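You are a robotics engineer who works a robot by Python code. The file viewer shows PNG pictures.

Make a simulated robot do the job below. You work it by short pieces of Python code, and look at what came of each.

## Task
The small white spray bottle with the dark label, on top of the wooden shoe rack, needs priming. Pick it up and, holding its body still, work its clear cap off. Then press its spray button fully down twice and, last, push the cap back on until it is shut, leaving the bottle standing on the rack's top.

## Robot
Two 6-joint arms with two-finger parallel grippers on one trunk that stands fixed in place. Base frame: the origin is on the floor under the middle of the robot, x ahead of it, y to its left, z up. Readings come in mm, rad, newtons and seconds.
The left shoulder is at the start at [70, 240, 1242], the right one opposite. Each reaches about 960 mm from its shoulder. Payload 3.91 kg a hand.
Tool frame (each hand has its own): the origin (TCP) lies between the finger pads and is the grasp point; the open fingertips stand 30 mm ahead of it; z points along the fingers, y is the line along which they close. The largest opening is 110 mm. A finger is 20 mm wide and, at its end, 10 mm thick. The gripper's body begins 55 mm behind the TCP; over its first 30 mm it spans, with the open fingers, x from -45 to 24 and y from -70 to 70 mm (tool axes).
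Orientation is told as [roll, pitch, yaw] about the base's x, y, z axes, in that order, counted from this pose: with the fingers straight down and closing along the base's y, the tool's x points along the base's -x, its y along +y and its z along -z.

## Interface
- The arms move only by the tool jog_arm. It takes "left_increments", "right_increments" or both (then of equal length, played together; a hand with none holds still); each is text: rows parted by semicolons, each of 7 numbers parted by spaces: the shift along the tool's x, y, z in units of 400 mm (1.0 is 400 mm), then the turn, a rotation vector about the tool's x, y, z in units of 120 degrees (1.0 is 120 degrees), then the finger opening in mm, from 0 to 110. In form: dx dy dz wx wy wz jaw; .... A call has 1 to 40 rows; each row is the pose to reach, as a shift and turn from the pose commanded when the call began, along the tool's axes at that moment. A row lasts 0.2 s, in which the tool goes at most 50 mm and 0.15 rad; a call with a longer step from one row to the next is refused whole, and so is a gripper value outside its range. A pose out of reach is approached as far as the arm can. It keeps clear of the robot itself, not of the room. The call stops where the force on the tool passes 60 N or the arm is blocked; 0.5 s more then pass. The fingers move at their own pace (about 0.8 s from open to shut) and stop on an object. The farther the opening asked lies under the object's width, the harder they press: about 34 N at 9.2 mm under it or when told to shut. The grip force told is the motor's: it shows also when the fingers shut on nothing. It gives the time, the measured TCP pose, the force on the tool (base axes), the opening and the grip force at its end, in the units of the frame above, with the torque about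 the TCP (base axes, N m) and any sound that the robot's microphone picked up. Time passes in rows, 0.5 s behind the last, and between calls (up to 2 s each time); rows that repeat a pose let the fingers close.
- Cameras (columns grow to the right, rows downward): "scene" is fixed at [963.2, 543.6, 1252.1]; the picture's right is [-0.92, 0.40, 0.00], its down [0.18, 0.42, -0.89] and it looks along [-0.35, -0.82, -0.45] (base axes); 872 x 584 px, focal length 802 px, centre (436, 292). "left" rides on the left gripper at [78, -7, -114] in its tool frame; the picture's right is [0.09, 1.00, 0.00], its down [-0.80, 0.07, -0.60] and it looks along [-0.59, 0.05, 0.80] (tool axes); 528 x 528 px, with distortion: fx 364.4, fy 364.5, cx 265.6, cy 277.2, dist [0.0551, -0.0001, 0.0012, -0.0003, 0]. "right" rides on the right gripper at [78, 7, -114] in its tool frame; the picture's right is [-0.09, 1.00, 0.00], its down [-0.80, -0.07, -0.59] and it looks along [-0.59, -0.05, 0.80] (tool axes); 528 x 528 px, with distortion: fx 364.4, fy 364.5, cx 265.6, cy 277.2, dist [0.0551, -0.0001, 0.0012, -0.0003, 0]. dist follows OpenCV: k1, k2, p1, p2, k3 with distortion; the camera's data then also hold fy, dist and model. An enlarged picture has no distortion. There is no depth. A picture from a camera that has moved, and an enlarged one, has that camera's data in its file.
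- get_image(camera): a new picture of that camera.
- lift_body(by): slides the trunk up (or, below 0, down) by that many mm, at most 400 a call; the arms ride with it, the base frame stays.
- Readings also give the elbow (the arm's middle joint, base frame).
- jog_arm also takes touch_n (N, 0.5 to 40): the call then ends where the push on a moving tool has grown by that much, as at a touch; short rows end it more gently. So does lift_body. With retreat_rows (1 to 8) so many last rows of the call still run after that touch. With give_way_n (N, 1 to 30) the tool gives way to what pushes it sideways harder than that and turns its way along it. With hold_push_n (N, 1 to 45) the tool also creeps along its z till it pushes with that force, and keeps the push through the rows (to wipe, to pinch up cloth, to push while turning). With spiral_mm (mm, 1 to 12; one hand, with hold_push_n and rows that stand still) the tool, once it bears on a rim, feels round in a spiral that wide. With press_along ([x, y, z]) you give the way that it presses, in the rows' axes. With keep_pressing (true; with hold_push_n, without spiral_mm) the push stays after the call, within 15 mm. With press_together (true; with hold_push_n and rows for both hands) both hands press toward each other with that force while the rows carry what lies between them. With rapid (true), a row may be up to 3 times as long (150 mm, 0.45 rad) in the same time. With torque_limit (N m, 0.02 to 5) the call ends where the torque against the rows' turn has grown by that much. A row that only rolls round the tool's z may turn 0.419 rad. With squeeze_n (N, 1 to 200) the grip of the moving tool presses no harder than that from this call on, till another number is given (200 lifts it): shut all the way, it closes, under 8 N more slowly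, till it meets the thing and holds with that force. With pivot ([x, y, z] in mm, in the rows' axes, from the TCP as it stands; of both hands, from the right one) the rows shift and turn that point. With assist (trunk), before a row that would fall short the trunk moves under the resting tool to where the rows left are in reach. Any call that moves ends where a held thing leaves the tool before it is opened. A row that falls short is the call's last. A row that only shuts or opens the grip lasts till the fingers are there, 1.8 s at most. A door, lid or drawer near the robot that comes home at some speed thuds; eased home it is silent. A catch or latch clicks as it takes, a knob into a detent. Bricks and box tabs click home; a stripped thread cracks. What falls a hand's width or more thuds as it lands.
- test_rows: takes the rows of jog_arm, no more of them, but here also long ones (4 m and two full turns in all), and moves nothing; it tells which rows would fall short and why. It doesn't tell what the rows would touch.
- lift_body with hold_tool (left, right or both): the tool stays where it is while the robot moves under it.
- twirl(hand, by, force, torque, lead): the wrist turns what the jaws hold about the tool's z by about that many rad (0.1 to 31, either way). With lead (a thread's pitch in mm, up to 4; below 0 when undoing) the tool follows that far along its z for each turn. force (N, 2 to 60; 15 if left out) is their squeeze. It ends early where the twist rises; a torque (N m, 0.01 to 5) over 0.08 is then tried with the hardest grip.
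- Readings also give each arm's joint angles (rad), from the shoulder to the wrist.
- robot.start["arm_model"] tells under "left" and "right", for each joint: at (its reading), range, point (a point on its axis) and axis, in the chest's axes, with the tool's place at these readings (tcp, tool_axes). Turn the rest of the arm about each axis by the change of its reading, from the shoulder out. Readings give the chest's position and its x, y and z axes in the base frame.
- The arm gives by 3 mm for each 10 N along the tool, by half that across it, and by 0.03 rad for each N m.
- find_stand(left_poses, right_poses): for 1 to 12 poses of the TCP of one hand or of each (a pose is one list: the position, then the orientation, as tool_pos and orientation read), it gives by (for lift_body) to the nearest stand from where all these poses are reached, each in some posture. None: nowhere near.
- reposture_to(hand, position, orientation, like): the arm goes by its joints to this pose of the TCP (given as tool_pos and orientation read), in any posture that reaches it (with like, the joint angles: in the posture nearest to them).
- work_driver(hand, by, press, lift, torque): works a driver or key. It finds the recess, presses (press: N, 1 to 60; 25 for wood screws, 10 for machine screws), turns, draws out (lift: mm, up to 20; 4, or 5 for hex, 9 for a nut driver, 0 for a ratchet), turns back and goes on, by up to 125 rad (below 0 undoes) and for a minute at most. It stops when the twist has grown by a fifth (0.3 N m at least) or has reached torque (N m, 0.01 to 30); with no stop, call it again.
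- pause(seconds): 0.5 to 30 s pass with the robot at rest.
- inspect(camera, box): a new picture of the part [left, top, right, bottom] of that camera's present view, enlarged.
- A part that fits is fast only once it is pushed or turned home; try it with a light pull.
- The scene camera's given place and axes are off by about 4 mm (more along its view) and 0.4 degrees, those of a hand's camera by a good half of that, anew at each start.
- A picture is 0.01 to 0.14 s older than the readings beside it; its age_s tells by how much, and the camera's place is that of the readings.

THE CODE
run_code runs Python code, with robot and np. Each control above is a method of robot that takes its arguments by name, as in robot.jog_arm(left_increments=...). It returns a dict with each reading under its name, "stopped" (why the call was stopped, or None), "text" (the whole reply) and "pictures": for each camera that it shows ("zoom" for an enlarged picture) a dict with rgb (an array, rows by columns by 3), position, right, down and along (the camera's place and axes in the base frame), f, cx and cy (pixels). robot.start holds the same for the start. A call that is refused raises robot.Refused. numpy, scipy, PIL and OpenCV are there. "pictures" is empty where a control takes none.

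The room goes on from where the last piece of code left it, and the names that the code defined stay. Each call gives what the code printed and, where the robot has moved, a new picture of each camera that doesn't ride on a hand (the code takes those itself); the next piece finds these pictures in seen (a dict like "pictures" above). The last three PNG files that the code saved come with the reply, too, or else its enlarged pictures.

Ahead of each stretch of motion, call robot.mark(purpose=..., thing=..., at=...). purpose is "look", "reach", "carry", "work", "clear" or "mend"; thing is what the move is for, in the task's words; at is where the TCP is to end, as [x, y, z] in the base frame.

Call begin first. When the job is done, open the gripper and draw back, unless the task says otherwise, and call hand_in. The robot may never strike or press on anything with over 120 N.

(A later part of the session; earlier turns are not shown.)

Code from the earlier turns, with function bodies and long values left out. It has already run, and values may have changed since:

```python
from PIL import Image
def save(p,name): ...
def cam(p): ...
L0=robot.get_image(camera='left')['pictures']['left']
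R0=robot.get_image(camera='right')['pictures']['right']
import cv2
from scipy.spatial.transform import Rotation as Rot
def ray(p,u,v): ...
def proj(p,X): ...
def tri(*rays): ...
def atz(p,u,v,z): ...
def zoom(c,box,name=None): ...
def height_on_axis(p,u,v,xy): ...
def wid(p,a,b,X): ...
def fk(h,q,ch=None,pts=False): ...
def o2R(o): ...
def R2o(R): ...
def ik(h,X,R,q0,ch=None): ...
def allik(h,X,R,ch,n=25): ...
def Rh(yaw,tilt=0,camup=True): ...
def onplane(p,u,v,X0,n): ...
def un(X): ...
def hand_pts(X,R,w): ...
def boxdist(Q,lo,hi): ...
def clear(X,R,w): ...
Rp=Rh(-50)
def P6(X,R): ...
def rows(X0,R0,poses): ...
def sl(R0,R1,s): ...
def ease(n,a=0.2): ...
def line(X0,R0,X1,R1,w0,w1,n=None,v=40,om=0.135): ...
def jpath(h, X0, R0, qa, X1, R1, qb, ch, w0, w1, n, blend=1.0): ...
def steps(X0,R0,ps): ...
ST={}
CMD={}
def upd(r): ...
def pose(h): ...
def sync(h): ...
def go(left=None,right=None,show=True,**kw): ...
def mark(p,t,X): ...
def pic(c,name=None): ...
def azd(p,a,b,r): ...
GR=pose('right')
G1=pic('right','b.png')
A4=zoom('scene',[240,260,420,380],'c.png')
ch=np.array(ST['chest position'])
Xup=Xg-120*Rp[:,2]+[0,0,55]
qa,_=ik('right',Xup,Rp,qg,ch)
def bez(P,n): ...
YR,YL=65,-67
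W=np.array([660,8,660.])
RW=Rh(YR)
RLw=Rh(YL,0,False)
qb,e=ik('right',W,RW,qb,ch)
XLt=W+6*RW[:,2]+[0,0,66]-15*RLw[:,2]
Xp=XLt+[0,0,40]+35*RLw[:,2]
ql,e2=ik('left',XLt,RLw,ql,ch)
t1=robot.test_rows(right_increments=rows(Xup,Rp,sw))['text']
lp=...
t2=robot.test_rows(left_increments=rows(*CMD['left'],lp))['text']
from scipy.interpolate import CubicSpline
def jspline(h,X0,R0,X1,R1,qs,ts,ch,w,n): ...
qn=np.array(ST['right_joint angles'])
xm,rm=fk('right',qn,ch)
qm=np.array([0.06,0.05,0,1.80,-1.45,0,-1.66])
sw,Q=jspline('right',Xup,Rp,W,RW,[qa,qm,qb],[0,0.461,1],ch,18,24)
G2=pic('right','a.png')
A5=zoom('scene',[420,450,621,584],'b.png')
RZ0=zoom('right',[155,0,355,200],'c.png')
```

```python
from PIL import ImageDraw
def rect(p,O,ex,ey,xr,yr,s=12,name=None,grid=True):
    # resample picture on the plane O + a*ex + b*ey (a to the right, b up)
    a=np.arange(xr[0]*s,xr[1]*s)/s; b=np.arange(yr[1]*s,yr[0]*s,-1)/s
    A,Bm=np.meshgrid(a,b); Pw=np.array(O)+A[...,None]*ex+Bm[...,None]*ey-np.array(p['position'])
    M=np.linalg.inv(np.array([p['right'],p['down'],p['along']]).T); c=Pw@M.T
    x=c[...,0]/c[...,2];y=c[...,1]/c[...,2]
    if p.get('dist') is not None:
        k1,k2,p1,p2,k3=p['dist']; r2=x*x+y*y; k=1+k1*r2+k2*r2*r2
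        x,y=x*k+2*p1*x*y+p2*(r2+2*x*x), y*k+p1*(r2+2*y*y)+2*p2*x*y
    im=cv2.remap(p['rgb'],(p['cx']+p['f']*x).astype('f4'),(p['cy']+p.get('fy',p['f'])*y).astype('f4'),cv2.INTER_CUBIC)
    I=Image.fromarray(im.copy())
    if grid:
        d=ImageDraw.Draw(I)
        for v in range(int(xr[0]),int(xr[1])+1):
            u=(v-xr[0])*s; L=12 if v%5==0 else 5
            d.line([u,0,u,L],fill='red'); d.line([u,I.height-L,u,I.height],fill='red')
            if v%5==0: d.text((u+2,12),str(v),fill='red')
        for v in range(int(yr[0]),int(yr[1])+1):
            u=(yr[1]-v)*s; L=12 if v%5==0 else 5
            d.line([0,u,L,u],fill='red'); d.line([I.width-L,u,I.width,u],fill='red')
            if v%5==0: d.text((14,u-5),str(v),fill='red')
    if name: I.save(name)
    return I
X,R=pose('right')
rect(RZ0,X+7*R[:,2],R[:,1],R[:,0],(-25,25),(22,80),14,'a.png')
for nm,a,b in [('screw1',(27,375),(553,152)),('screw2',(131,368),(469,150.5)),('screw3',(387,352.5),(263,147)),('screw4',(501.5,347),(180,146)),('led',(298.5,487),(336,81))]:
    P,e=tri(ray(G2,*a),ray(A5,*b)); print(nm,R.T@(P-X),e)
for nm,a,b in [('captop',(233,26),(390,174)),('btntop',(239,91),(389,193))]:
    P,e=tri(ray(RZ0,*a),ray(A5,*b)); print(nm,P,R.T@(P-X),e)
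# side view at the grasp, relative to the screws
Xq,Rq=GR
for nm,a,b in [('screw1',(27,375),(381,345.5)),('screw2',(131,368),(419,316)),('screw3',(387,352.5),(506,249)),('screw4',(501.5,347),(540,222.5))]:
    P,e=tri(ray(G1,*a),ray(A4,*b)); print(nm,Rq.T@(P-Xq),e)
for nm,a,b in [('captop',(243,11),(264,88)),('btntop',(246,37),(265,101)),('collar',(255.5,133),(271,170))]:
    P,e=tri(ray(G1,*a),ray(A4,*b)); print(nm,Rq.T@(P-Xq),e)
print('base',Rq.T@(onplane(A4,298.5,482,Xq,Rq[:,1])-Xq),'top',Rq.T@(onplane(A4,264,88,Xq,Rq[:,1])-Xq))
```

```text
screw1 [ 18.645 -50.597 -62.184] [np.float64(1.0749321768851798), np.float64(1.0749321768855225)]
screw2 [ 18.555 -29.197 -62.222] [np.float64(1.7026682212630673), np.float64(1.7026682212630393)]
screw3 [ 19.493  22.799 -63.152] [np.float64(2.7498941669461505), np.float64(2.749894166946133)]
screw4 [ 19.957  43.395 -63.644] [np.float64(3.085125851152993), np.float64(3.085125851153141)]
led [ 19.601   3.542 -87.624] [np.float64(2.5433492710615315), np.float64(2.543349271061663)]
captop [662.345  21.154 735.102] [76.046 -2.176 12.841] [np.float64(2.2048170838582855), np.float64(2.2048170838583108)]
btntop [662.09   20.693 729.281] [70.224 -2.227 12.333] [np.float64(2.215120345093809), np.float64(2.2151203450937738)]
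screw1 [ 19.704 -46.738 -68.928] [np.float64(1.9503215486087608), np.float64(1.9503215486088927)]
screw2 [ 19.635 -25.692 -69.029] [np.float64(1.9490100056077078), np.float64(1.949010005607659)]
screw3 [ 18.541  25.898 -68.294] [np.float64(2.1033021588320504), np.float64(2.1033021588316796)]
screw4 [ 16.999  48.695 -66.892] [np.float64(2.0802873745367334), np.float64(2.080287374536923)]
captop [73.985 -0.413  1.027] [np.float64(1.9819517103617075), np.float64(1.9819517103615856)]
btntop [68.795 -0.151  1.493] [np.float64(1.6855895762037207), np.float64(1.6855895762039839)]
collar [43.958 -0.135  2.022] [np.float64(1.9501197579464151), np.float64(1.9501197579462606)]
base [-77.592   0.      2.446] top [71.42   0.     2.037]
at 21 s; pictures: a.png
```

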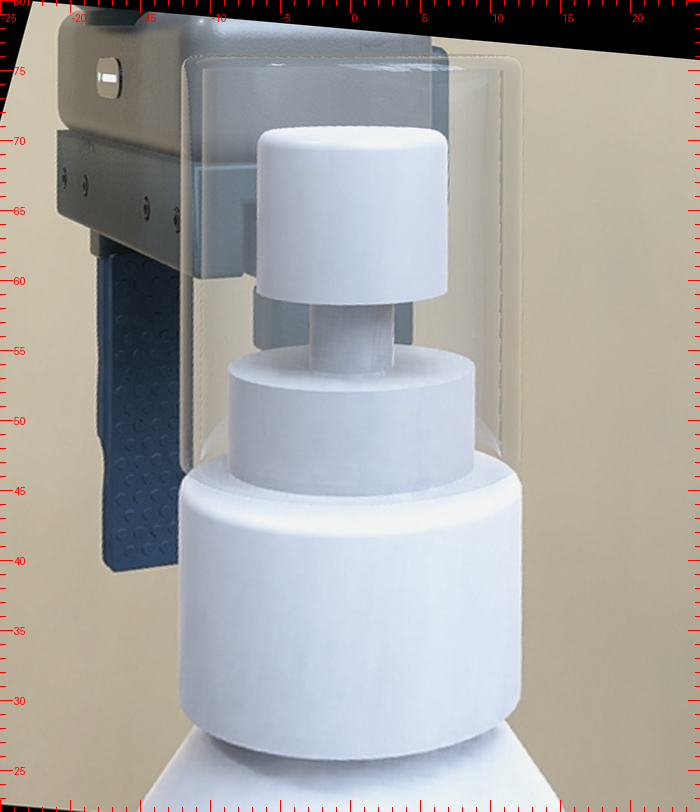

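```python
X,R=pose('right'); ch=np.array(ST['chest position'])
C=X+R@np.array([61.5,0,7]); print('cap mid',C)
XLpre=C-(12+55)*RLw[:,2]
ql,e2=ik('left',XLpre,RLw,ql,ch)
lp=jpath('left',*CMD['left'],np.array(ST['left_joint angles']),XLpre,RLw,ql,ch,110,56,20,blend=1.0)
print(steps(*CMD['left'],lp),[round(np.linalg.norm((hand_pts(*p)-C)[:,:2],axis=1).min()) for p in lp])
t=robot.test_rows(left_increments=rows(*CMD['left'],lp+[(C-12*RLw[:,2],RLw,50)]))['text']; print(t)
if not t.startswith('every'):
    lp=jpath('left',*CMD['left'],np.array(ST['left_joint angles']),XLpre,RLw,ql,ch,110,56,20,blend=0.3)
    print(steps(*CMD['left'],lp),[round(np.linalg.norm((hand_pts(*p)-C)[:,:2],axis=1).min()) for p in lp])
    print(robot.test_rows(left_increments=rows(*CMD['left'],lp+[(C-12*RLw[:,2],RLw,50)]))['text'])
else:
    mark('reach','clear cap',C-12*RLw[:,2])
    r=go(left=lp)
    print(XLpre,Rot.from_matrix(pose('left')[1]@RLw.T).as_rotvec())
    L1=pic('left','a.png'); G3=pic('right','b.png'); A6=zoom('scene',[440,450,641,584],'c.png')
```

```text
cap mid [661.885  14.885 720.578]
(np.float64(12.588539659185628), 0.1355663898275026) [157, 155, 151, 144, 134, 123, 112, 103, 94, 86, 79, 72, 66, 61, 56, 51, 48, 47, 46, 46]
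every row is in reach
stopped: None
clock: 26.4
left_tool_pos: [634.6, 77.6, 722.2]
left_orientation: [2.105, -1.567, 3.007]
left_ft_force: [-0.4, 0.1, 0.2]
left_moment: [-0.02, 0.01, 0.03]
left_grip_width: 56.2
left_finger_force: 0.1
left_joint angles: [0.34, 0.033, 0.0, 1.684, 1.422, -1.208, -1.089]
left_elbow: [225.7, 251.7, 584.9]
right_tool_pos: [659.1, 8.0, 659.1]
right_orientation: [0.641, 1.566, -1.363]
right_ft_force: [-0.8, 1.0, -1.0]
right_moment: [-0.01, -0.02, 0.03]
right_grip_width: 32.0
right_finger_force: 34.4
right_joint angles: [0.342, -0.164, 0.0, 1.485, -1.857, 1.138, -1.29]
right_elbow: [222.9, -176.0, 592.0]
left joints allow a turn about the tool's z of: [1.92, -4.014]
trunk travel left (down, up): [-457.0, 483.0]
chest position: [3.2, 0.4, 962.4]
chest axes: [[1.0, 0.0, -0.003], [0.0, 1.0, -0.0003], [0.003, 0.0003, 1.0]]
[635.706  76.559 720.578] [-0.001 -0.004 -0.002]
at 26 s; pictures: scene, a.png, b.png, c.png
```

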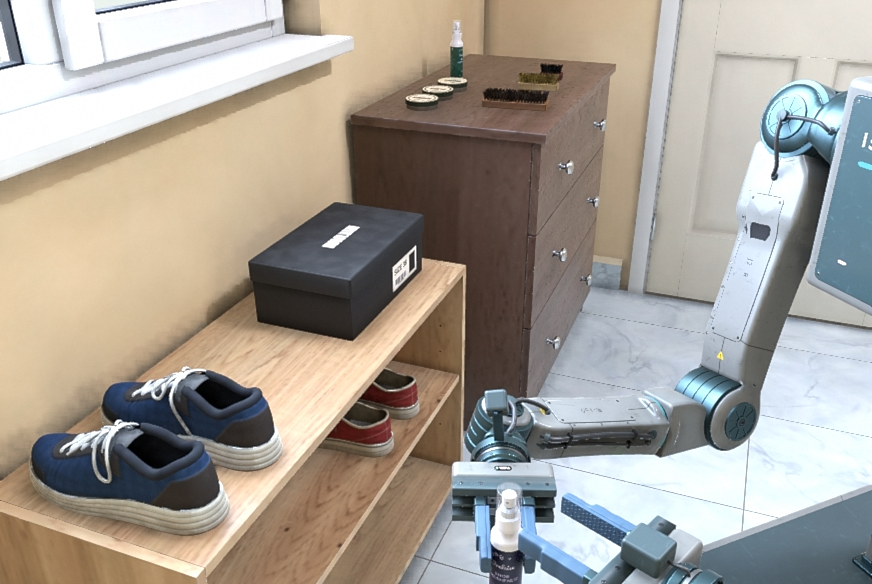

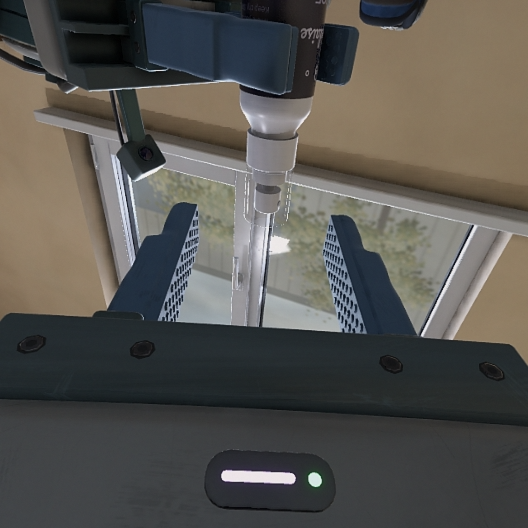

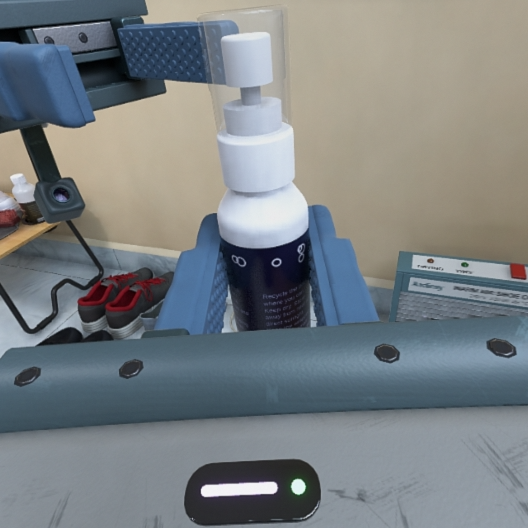

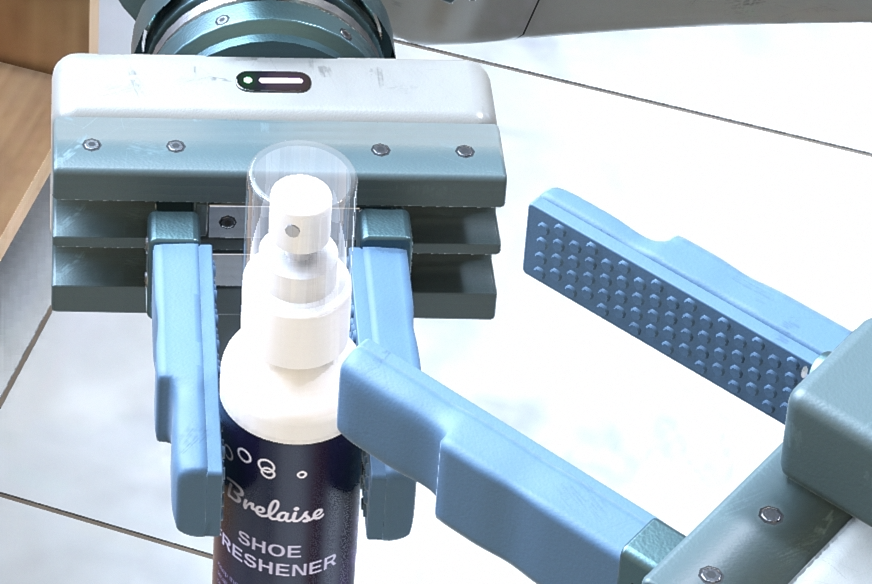

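```python
XL,RL=pose('left'); X,R=pose('right')
print('pred cap mid in left',RL.T@(X+R@np.array([61.5,0,7])-XL))
LZ=zoom('left',[165,70,365,270]); RZ=zoom('right',[40,0,300,260])
rect(LZ,XL+68*RL[:,2],-RL[:,1],-RL[:,0],(-25,25),(-55,22),10,'a.png')
rect(LZ,XL+27.5*RL[:,2],-RL[:,1],-RL[:,0],(-42,42),(-20,20),10,'b.png')
rect(RZ,XL-28.1*RL[:,1],RL[:,2],-RL[:,0],(-50,40),(-25,25),10,'c.png')
```

```text
pred cap mid in left [ 1.763  0.721 68.646]
at 26 s; pictures: a.png, b.png, c.png
```

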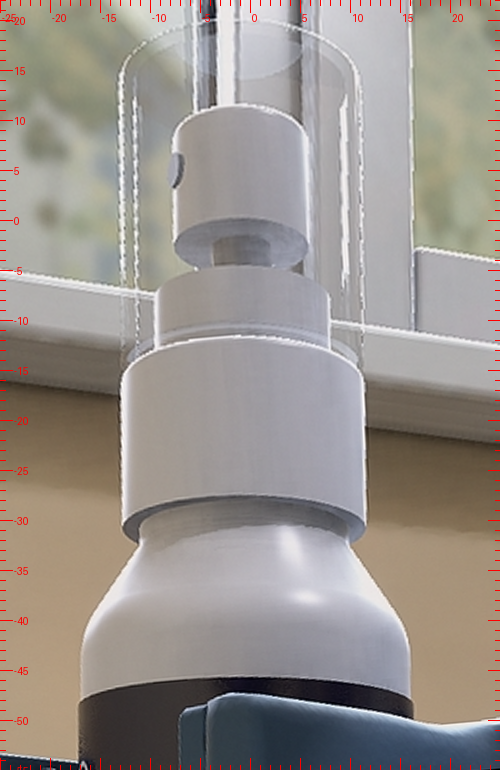

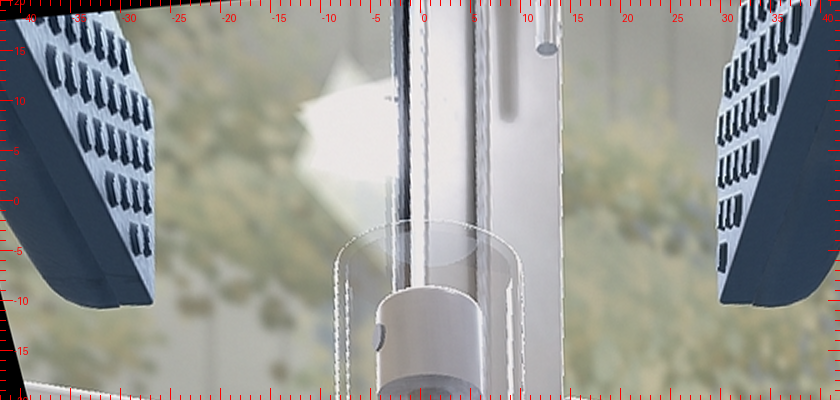

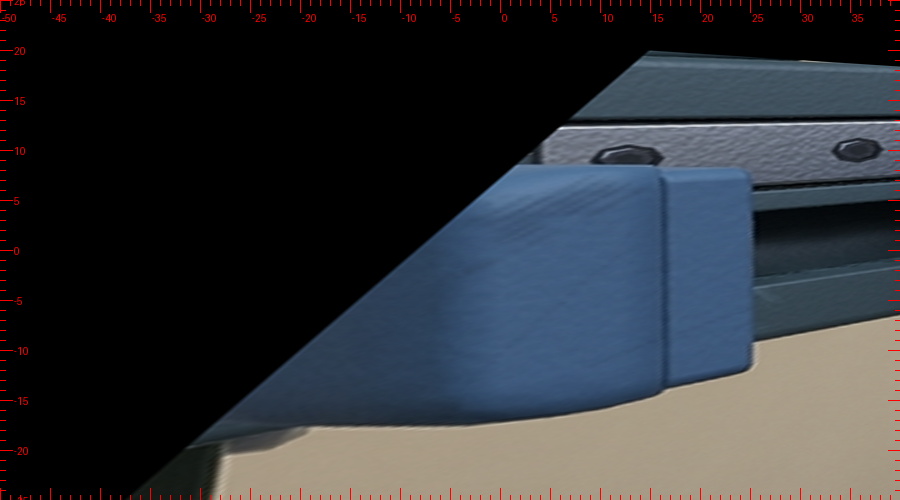

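```python
X0,R0_=CMD['left']
XC=X0+56*RLw[:,2]+2.2*RLw[:,1]
mark('reach','clear cap',XC)
r=go(left=line(X0,R0_,XC,RLw,56,38,n=5))
def look(tag='',zl=12.5,s=10):
    XL,RL=pose('left'); X,R=pose('right')
    LZ=zoom('left',[150,130,380,360]); RZ=zoom('right',[135,0,375,240])
    a=rect(LZ,XL+zl*RL[:,2],-RL[:,1],-RL[:,0],(-32,32),(-48,14),s)
    b=rect(RZ,X+7*R[:,2],R[:,1],R[:,0],(-32,32),(18,80),s)
    I=Image.new('RGB',(a.width+b.width,a.height)); I.paste(a,(0,0)); I.paste(b,(a.width,0)); I.save('look%s.png'%tag)
    return LZ,RZ
LK1=look(); A7=zoom('scene',[440,450,641,584],'c.png')
XL,RL=pose('left'); X,R=pose('right')
print('pred cap mid in left',RL.T@(X+R@np.array([61.5,0,7])-XL),RL.T@R[:,0])
```

```text
stopped: None
clock: 28.1
left_tool_pos: [656.6, 27.0, 722.1]
left_orientation: [3.116, -1.567, 1.996]
left_ft_force: [0.9, 0.0, -0.5]
left_moment: [0.02, 0.01, 0.0]
left_grip_width: 36.9
left_finger_force: 0.0
left_joint angles: [0.393, -0.091, 0.0, 1.602, 1.312, -1.21, -1.119]
left_elbow: [245.5, 202.6, 596.0]
right_tool_pos: [659.1, 7.8, 659.1]
right_orientation: [0.641, 1.566, -1.363]
right_ft_force: [-0.8, 0.9, -1.9]
right_moment: [-0.01, 0.01, 0.02]
right_grip_width: 32.0
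right_finger_force: 34.1
right_joint angles: [0.342, -0.164, 0.0, 1.487, -1.857, 1.14, -1.29]
right_elbow: [222.9, -176.0, 592.0]
left joints allow a turn about the tool's z of: [1.745, -4.014]
trunk travel left (down, up): [-457.0, 483.0]
chest position: [3.3, 0.2, 962.4]
chest axes: [[1.0, 0.0, -0.0031], [0.0, 1.0, -0.0001], [0.0031, 0.0001, 1.0]]
pred cap mid in left [ 1.579  0.068 13.655] [-1.     0.001 -0.001]
at 28 s; pictures: scene, look.png, c.png
```

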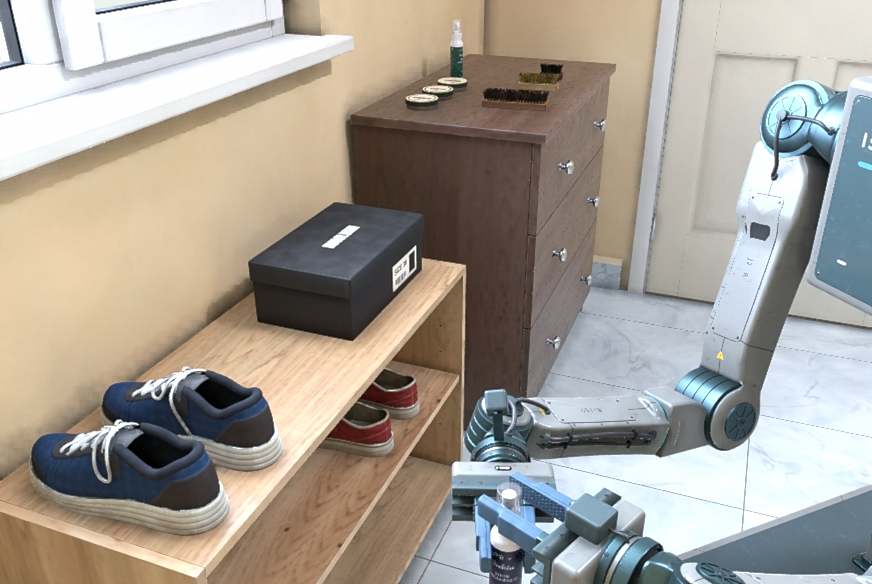

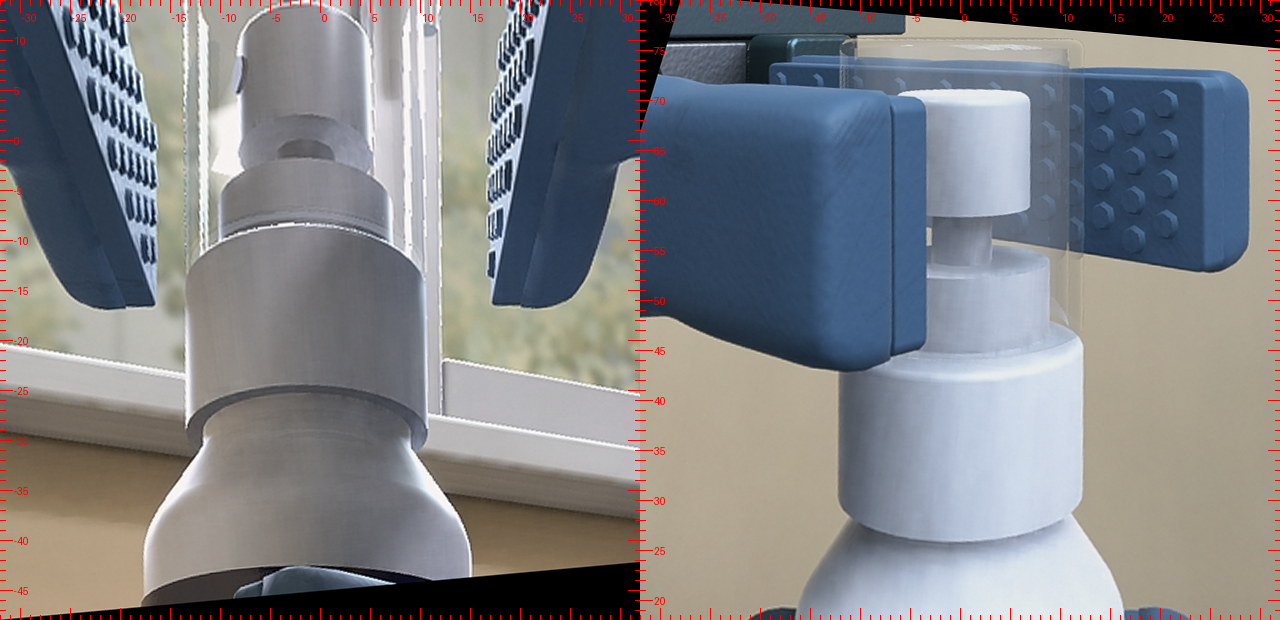

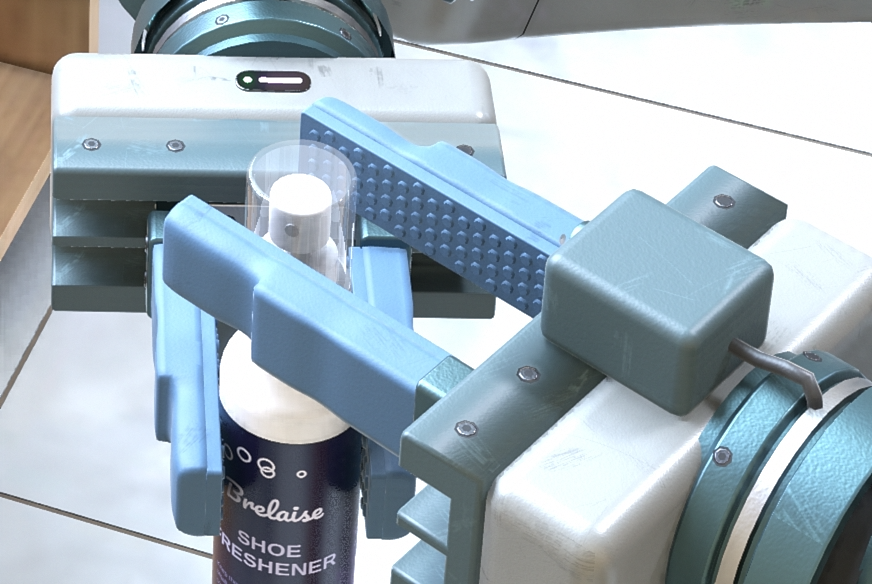

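```python
def camR(p):
    U,_,V=np.linalg.svd(np.array([p['right'],p['down'],p['along']]).T); return U@V
MT={}
for h,p in(('left',L0),('right',R0)):
    Xs=np.array(robot.start[h+'_tool_pos']);Rs=o2R(robot.start[h+'_orientation'])
    MT[h]=(Rs.T@(p['position']-Xs),Rs.T@camR(p)); print(MT[h][0])
def ppose(h,p):
    R=camR(p)@MT[h][1].T; return np.array(p['position'])-R@MT[h][0],R
for nm,p in(('L1',L1),('LZ',LZ),('LK1',LK1[0]),('now',pic('left'))):
    x,r_=ppose('left',p); print(nm,x,Rot.from_matrix(r_@RLw.T).as_rotvec())
print('cmd',XLpre,XC)
for nm,p in(('G2',G2),('G3',G3),('RZ',RZ),('LK1',LK1[1]),('now',pic('right'))):
    x,r_=ppose('right',p); print(nm,x,Rot.from_matrix(r_@RW.T).as_rotvec())
def look(tag='',zl=12.5,s=10,lbox=[150,130,380,360],lx=(-32,32),ly=(-44,18)):
    LZ=zoom('left',lbox); RZ=zoom('right',[135,0,375,240])
    XL,RL=ppose('left',LZ); X,R=ppose('right',RZ)
    a=rect(LZ,XL+zl*RL[:,2],-RL[:,1],-RL[:,0],lx,ly,s)
    b=rect(RZ,X+7*R[:,2],R[:,1],R[:,0],(-32,32),(18,80),s)
    I=Image.new('RGB',(a.width+b.width,a.height)); I.paste(a,(0,0)); I.paste(b,(a.width,0)); I.save('look%s.png'%tag)
    print('L',XL,'R',X,'ref in left',RL.T@(X+R@np.array([61.5,0,7])-XL),'axis',RL.T@R[:,0])
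    return LZ,RZ
LK2=look()
```

```text
[  77.343   -8.871 -114.386]
[  78.506    8.178 -113.822]
L1 [636.321  77.821 720.206] [ 0.001 -0.002 -0.001]
LZ [636.321  77.821 720.206] [ 0.001 -0.002 -0.001]
LK1 [660.581  26.92  721.796] [-0.001  0.001 -0.002]
now [660.581  26.92  721.796] [-0.001  0.001 -0.002]
cmd [635.706  76.559 720.578] [659.612  25.87  720.578]
G2 [657.31    9.393 657.783] [-0.004 -0.001  0.005]
G3 [657.487   9.128 657.835] [-0.005 -0.001  0.005]
RZ [657.487   9.128 657.835] [-0.005 -0.001  0.005]
LK1 [657.495   8.942 657.858] [-0.004 -0.001  0.004]
now [657.495   8.942 657.858] [-0.004 -0.001  0.004]
L [660.581  26.92  721.796] R [657.495   8.942 657.858] ref in left [ 2.476 -4.608 10.366] axis [-1.    -0.    -0.004]
at 28 s; pictures: look.png
```

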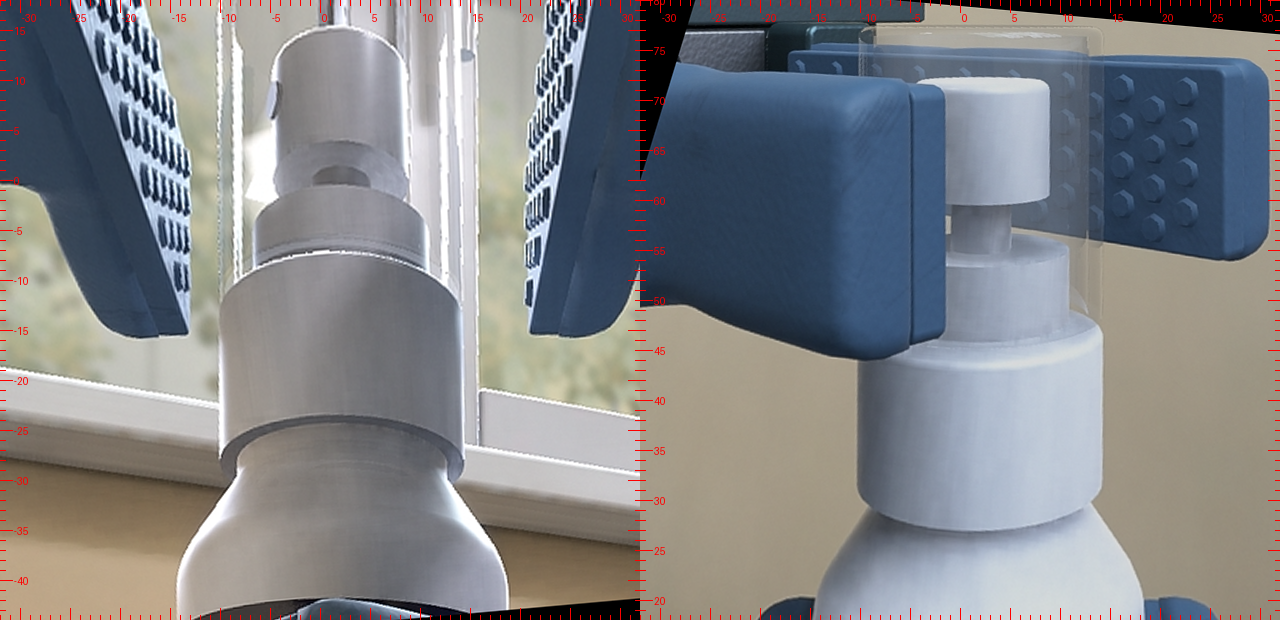

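```python
MT['left']=(np.array([78.,-7,-114]),MT['left'][1]); MT['right']=(np.array([78.,7,-114]),MT['right'][1])
def brief(r):
    print('stopped:',r['stopped'],'t',r['clock'])
    for h in('left','right'):
        print(' ',h,r[h+'_tool_pos'],'F',r[h+'_ft_force'],'mean',r.get(h+'_mean force'),'M',r[h+'_moment'],'w',r[h+'_grip_width'],r[h+'_finger_force'])
    for l in r['text'].split('\n'):
        if not l.startswith(('clock','left_','right_','trunk','chest','left joints','right joints')): print('  >',l)
XC=XC+1.1*RLw[:,1]
mark('reach','clear cap',XC)
r=go(left=[(XC,RLw,30),(XC,RLw,13),(XC,RLw,13),(XC,RLw,13)],show=False); brief(r)
LK3=look()
```

```text
stopped: None t 29.2
  left [657.7, 27.0, 721.4] F [0.1, 0.4, 0.3] mean [-0.04, 0.19, -0.06] M [0.0, 0.02, -0.01] w 23.6 33.9
  right [659.2, 7.8, 659.3] F [-0.2, -0.2, 0.2] mean [0.12, 0.12, -0.37] M [0.02, -0.02, 0.0] w 32.0 33.5
L [657.894  27.172 723.892] R [658.688   8.652 658.545] ref in left [ 3.88  -1.295 12.382] axis [-1.    -0.001 -0.003]
at 29 s; pictures: scene, look.png
```

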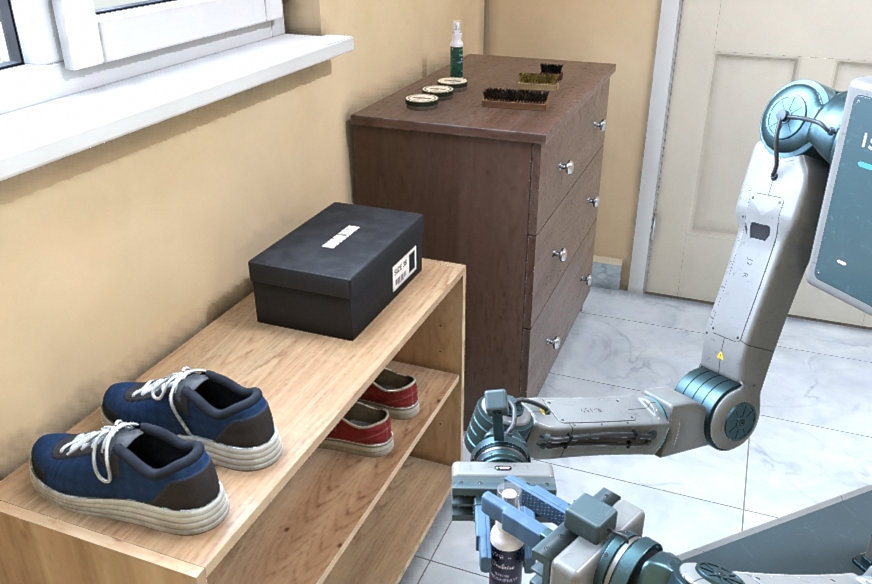

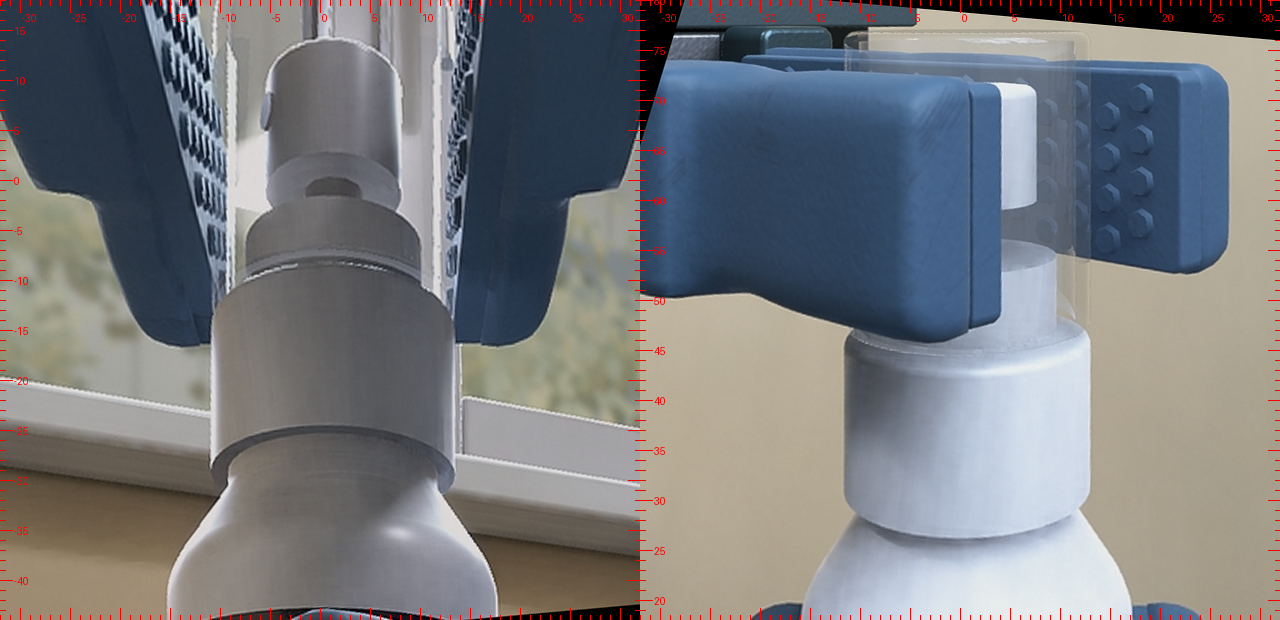

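```python
UP=np.array([0,0,1.])
mark('work','clear cap',XC+33*UP)
r=go(left=[(XC+d*UP,RLw,13) for d in np.linspace(0,9,7)[1:]],show=False); brief(r)
LK4=look()
```

```text
stopped: None t 30.8
  left [658.0, 27.5, 730.7] F [-0.7, -0.1, -0.8] mean None M [0.0, 0.0, 0.0] w 23.6 34.4
  right [658.8, 8.7, 658.8] F [-1.1, 1.0, -0.8] mean None M [-0.02, 0.0, 0.0] w 32.0 33.8
  > heard: pop
L [659.052  26.267 731.113] R [658.323   9.288 658.095] ref in left [11.539 -2.085 10.505] axis [-1.     0.001 -0.001]
at 31 s; pictures: scene, look.png
```

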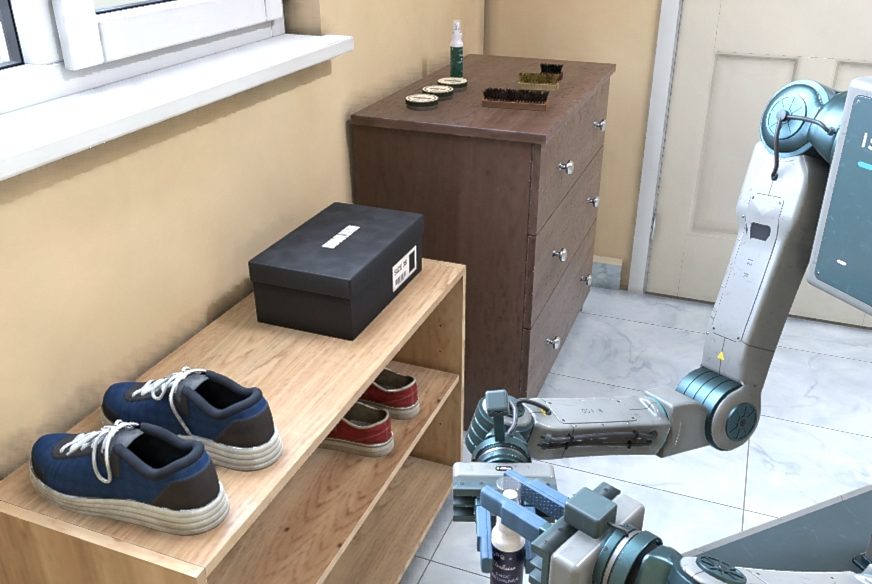

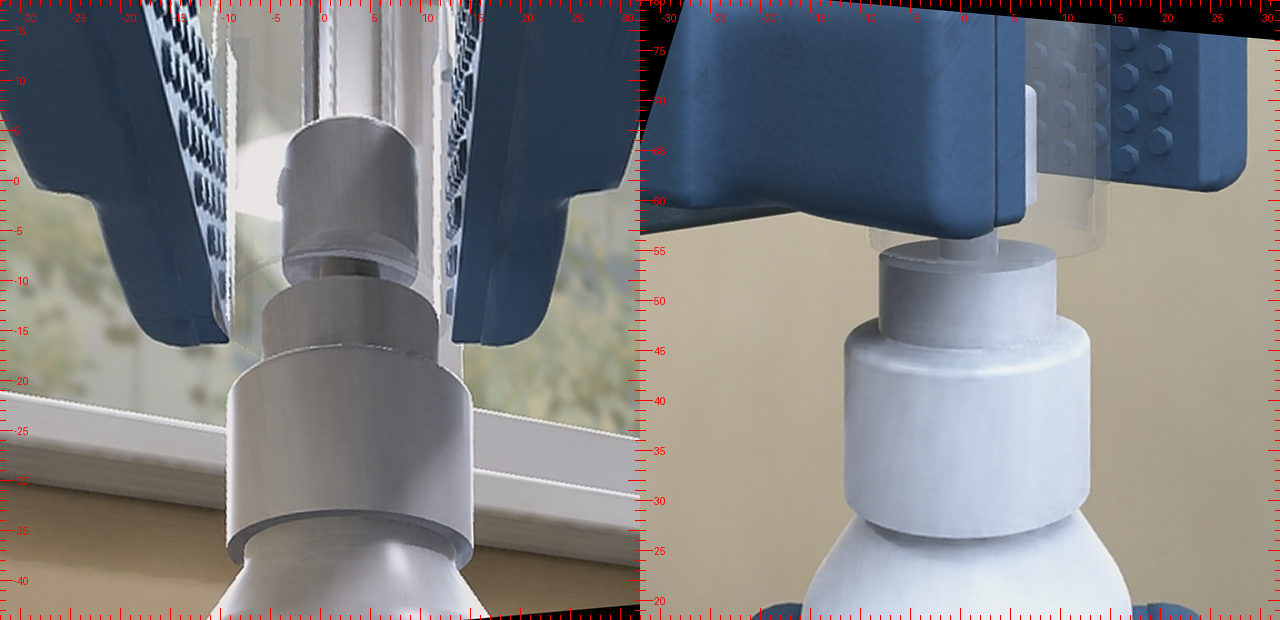

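```python
ly,lz=RLw[:,1],RLw[:,2]
XC0=XC-1.0*ly
OFF=28.0*lz+19.3*ly
mark('work','clear cap',XC0+33*UP)
path=[(0,13),(0,19),(0,26),(0.02,32),(0.15,35),(0.38,35.5),(0.63,34),(0.85,31),(0.97,27.5),(1,25)]
r=go(left=[(XC0+a*OFF+h*UP,RLw,13) for a,h in path],show=False); brief(r)
def lookp(tag=''): return look(tag,zl=-16,lbox=[120,150,360,390],lx=(-15,45),ly=(-58,4))
LK5=lookp(); A8=zoom('scene',[400,440,601,574],'c.png')
```

```text
stopped: None t 33.1
  left [687.3, 8.1, 747.1] F [0.2, -0.5, 0.5] mean None M [0.02, 0.01, -0.01] w 23.6 34.1
  right [658.9, 8.7, 658.8] F [-0.4, -0.6, -0.4] mean None M [0.01, -0.02, 0.04] w 32.0 33.9
L [686.104   6.718 748.544] R [658.439   9.199 658.218] ref in left [ 28.813 -19.352 -17.886] axis [-1.     0.    -0.001]
at 33 s; pictures: scene, look.png, c.png
```

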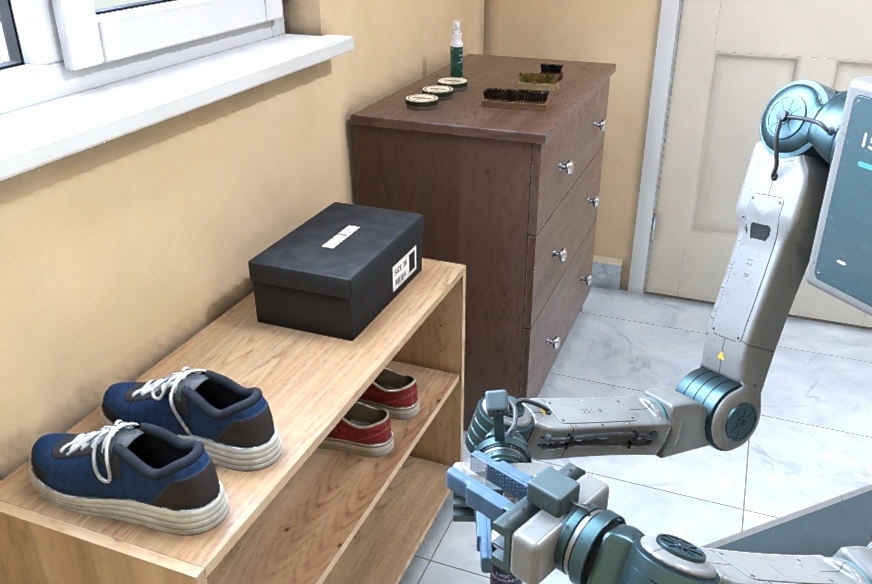

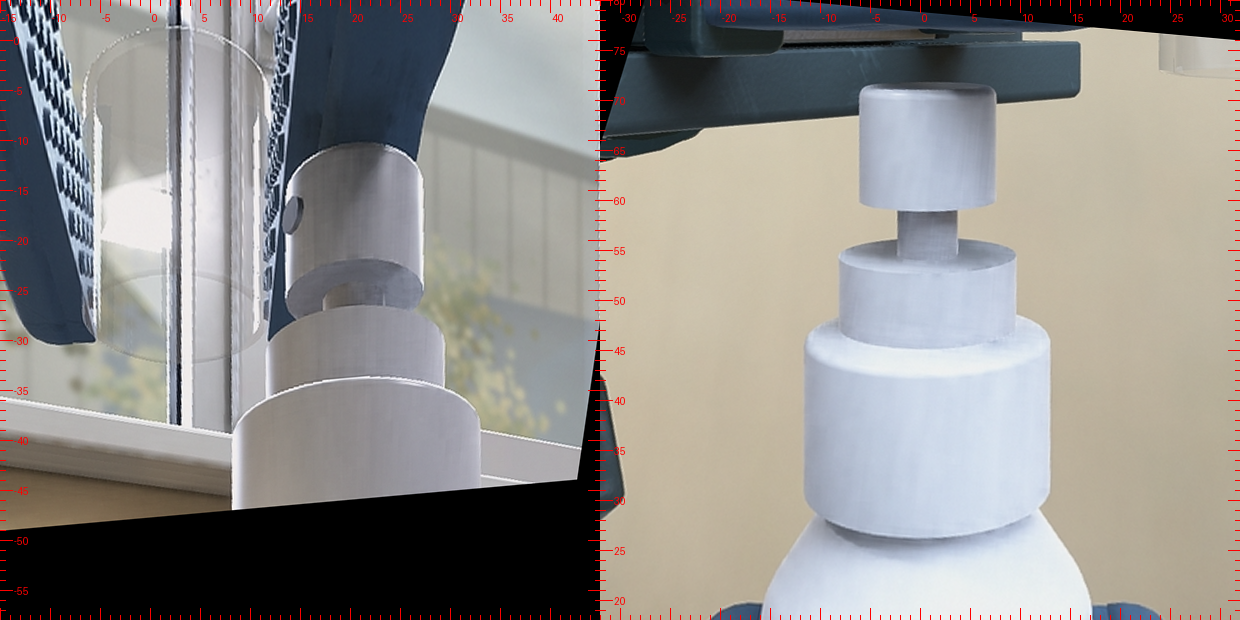

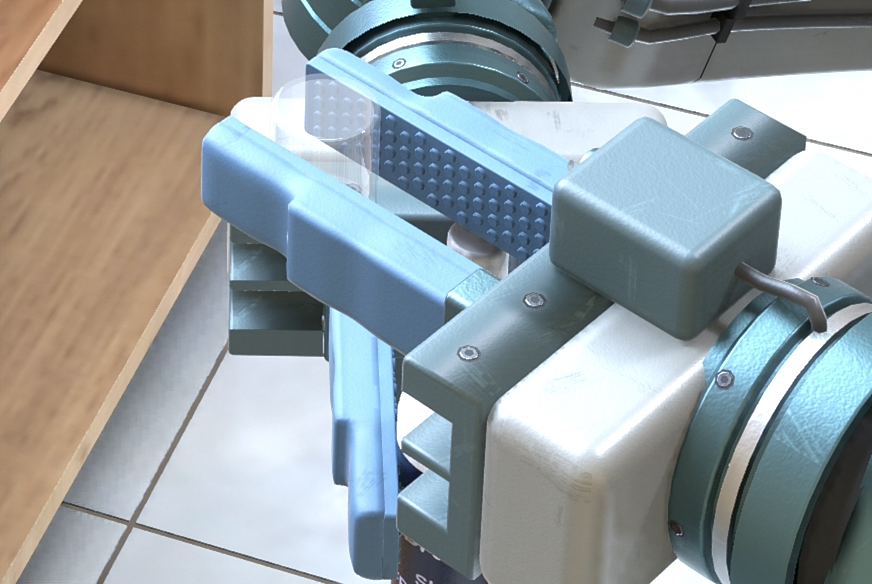

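```python
XP=XC0+OFF
mark('work','spray button',XP+10*UP)
r=go(left=[(XP+h*UP,RLw,13) for h in (22,19.5,17,15,13,11.5,10.5,10)],show=False,touch_n=26); brief(r)
LK6=lookp()
```

```text
stopped: None t 35.0
  left [686.5, 10.3, 736.0] F [0.7, 0.5, 10.0] mean None M [0.09, 0.24, 0.04] w 23.6 34.3
  right [657.8, 9.4, 656.9] F [0.5, -0.1, -10.7] mean None M [-0.1, 0.09, 0.02] w 32.0 33.9
L [687.092   8.396 735.929] R [659.072   9.839 657.115] ref in left [ 17.495 -19.741 -17.322] axis [-1.    -0.003 -0.006]
at 35 s; pictures: scene, look.png
```

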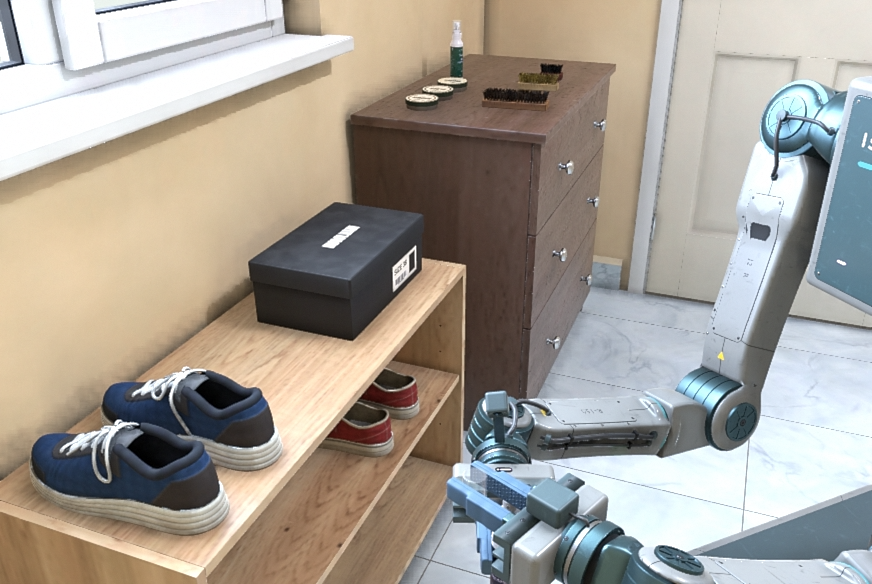

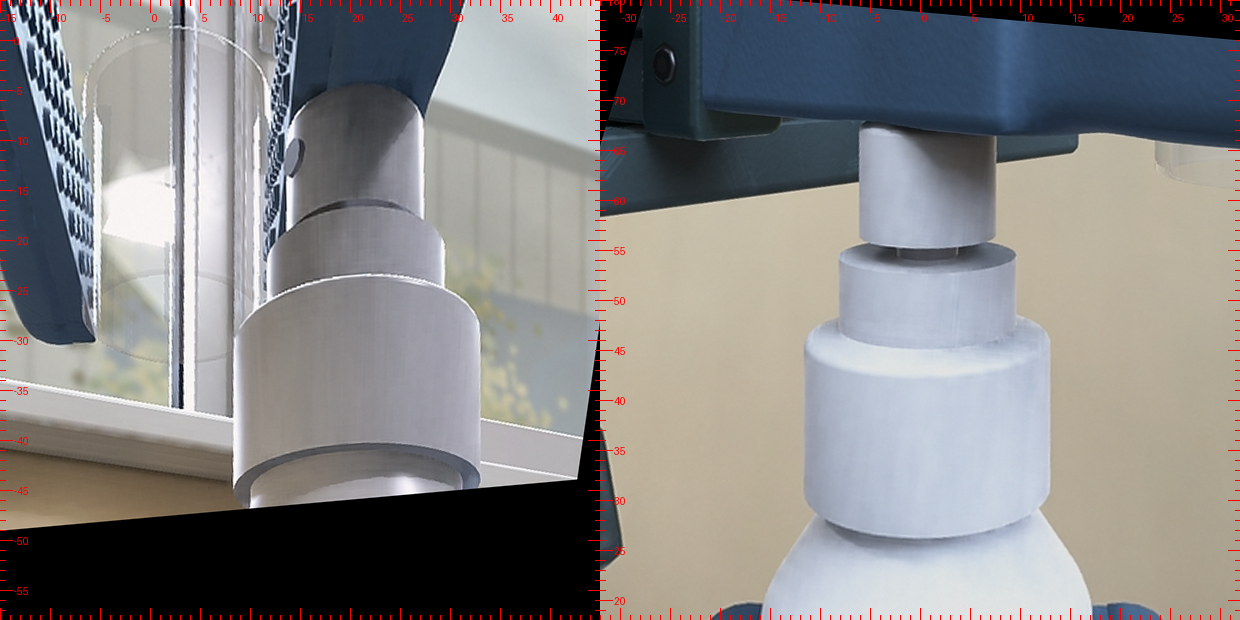

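```python
mark('work','spray button',XP+4.5*UP)
r=go(left=[(XP+h*UP,RLw,13) for h in (8.3,6.7,5.4,4.5)],show=False,touch_n=20); brief(r)
LK7=lookp()
```

```text
stopped: None t 36.0
  left [686.0, 8.7, 731.7] F [-1.1, -0.8, 13.6] mean None M [0.14, 0.39, -0.04] w 23.6 34.3
  right [659.1, 9.2, 655.1] F [1.0, -0.3, -15.2] mean None M [-0.16, 0.09, 0.03] w 32.0 33.5
L [686.34    8.954 733.342] R [657.404   8.382 655.96 ] ref in left [ 16.097 -21.099 -15.828] axis [-1.     0.003 -0.008]
at 36 s; pictures: scene, look.png
```

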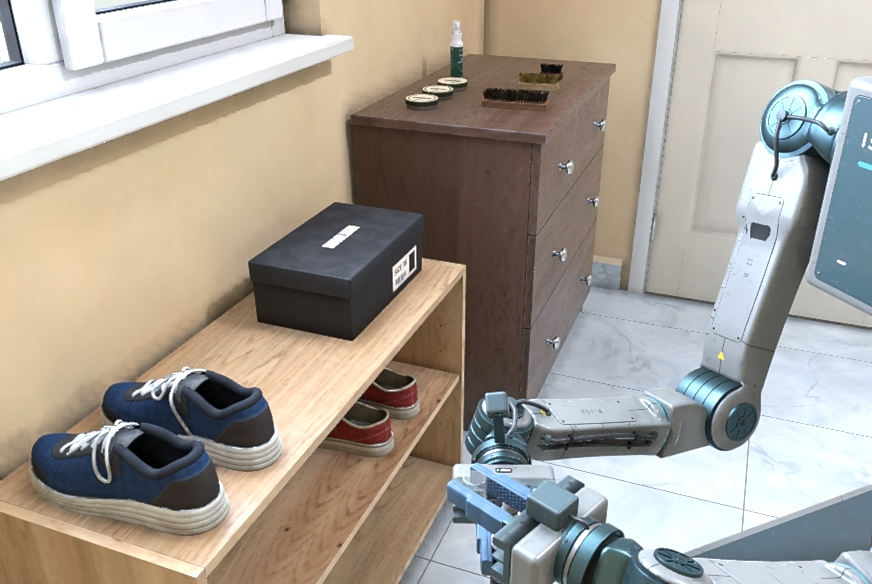

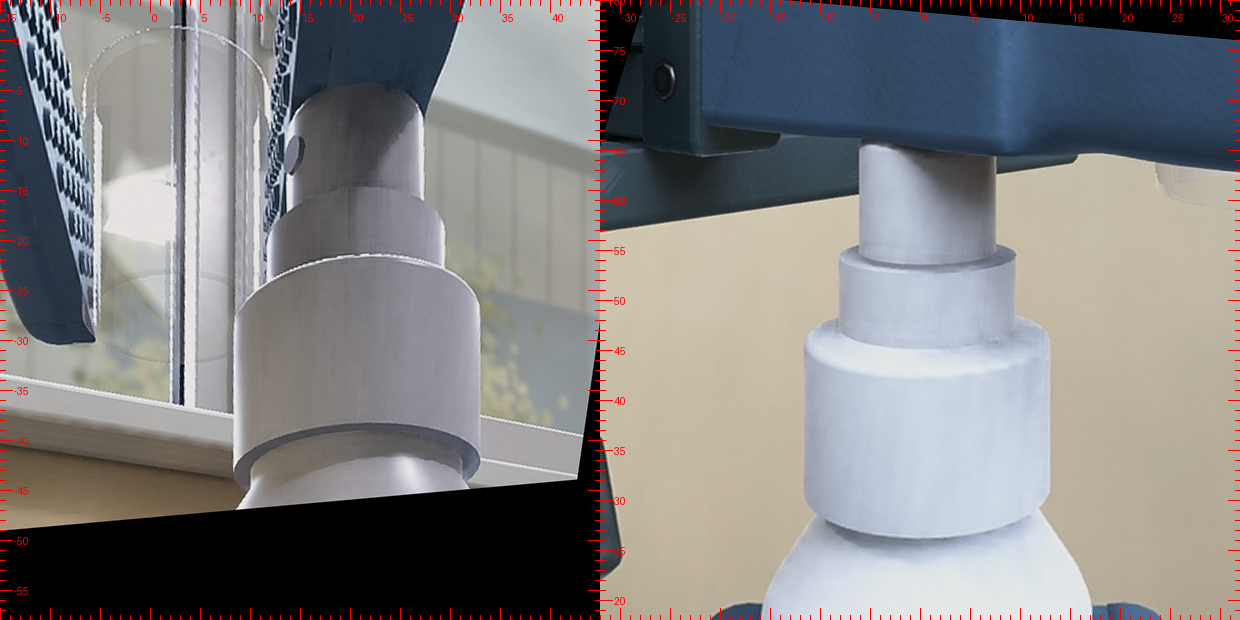

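```python
mark('work','spray button',XP-0.5*UP)
r=go(left=[(XP+h*UP,RLw,13) for h in (3,1.5,0.3,-0.5)],show=False,touch_n=16); brief(r)
LK8=lookp()
```

```text
stopped: None t 37.1
  left [687.9, 9.0, 729.9] F [-3.2, -0.2, 24.3] mean None M [0.26, 0.64, 0.01] w 23.6 34.4
  right [658.6, 8.5, 652.5] F [4.2, 0.3, -24.3] mean None M [-0.22, 0.32, -0.02] w 32.0 34.3
L [687.56    7.191 729.849] R [658.89   10.142 652.761] ref in left [ 15.927 -19.012 -18.833] axis [-1.     0.007 -0.009]
at 37 s; pictures: scene, look.png
```

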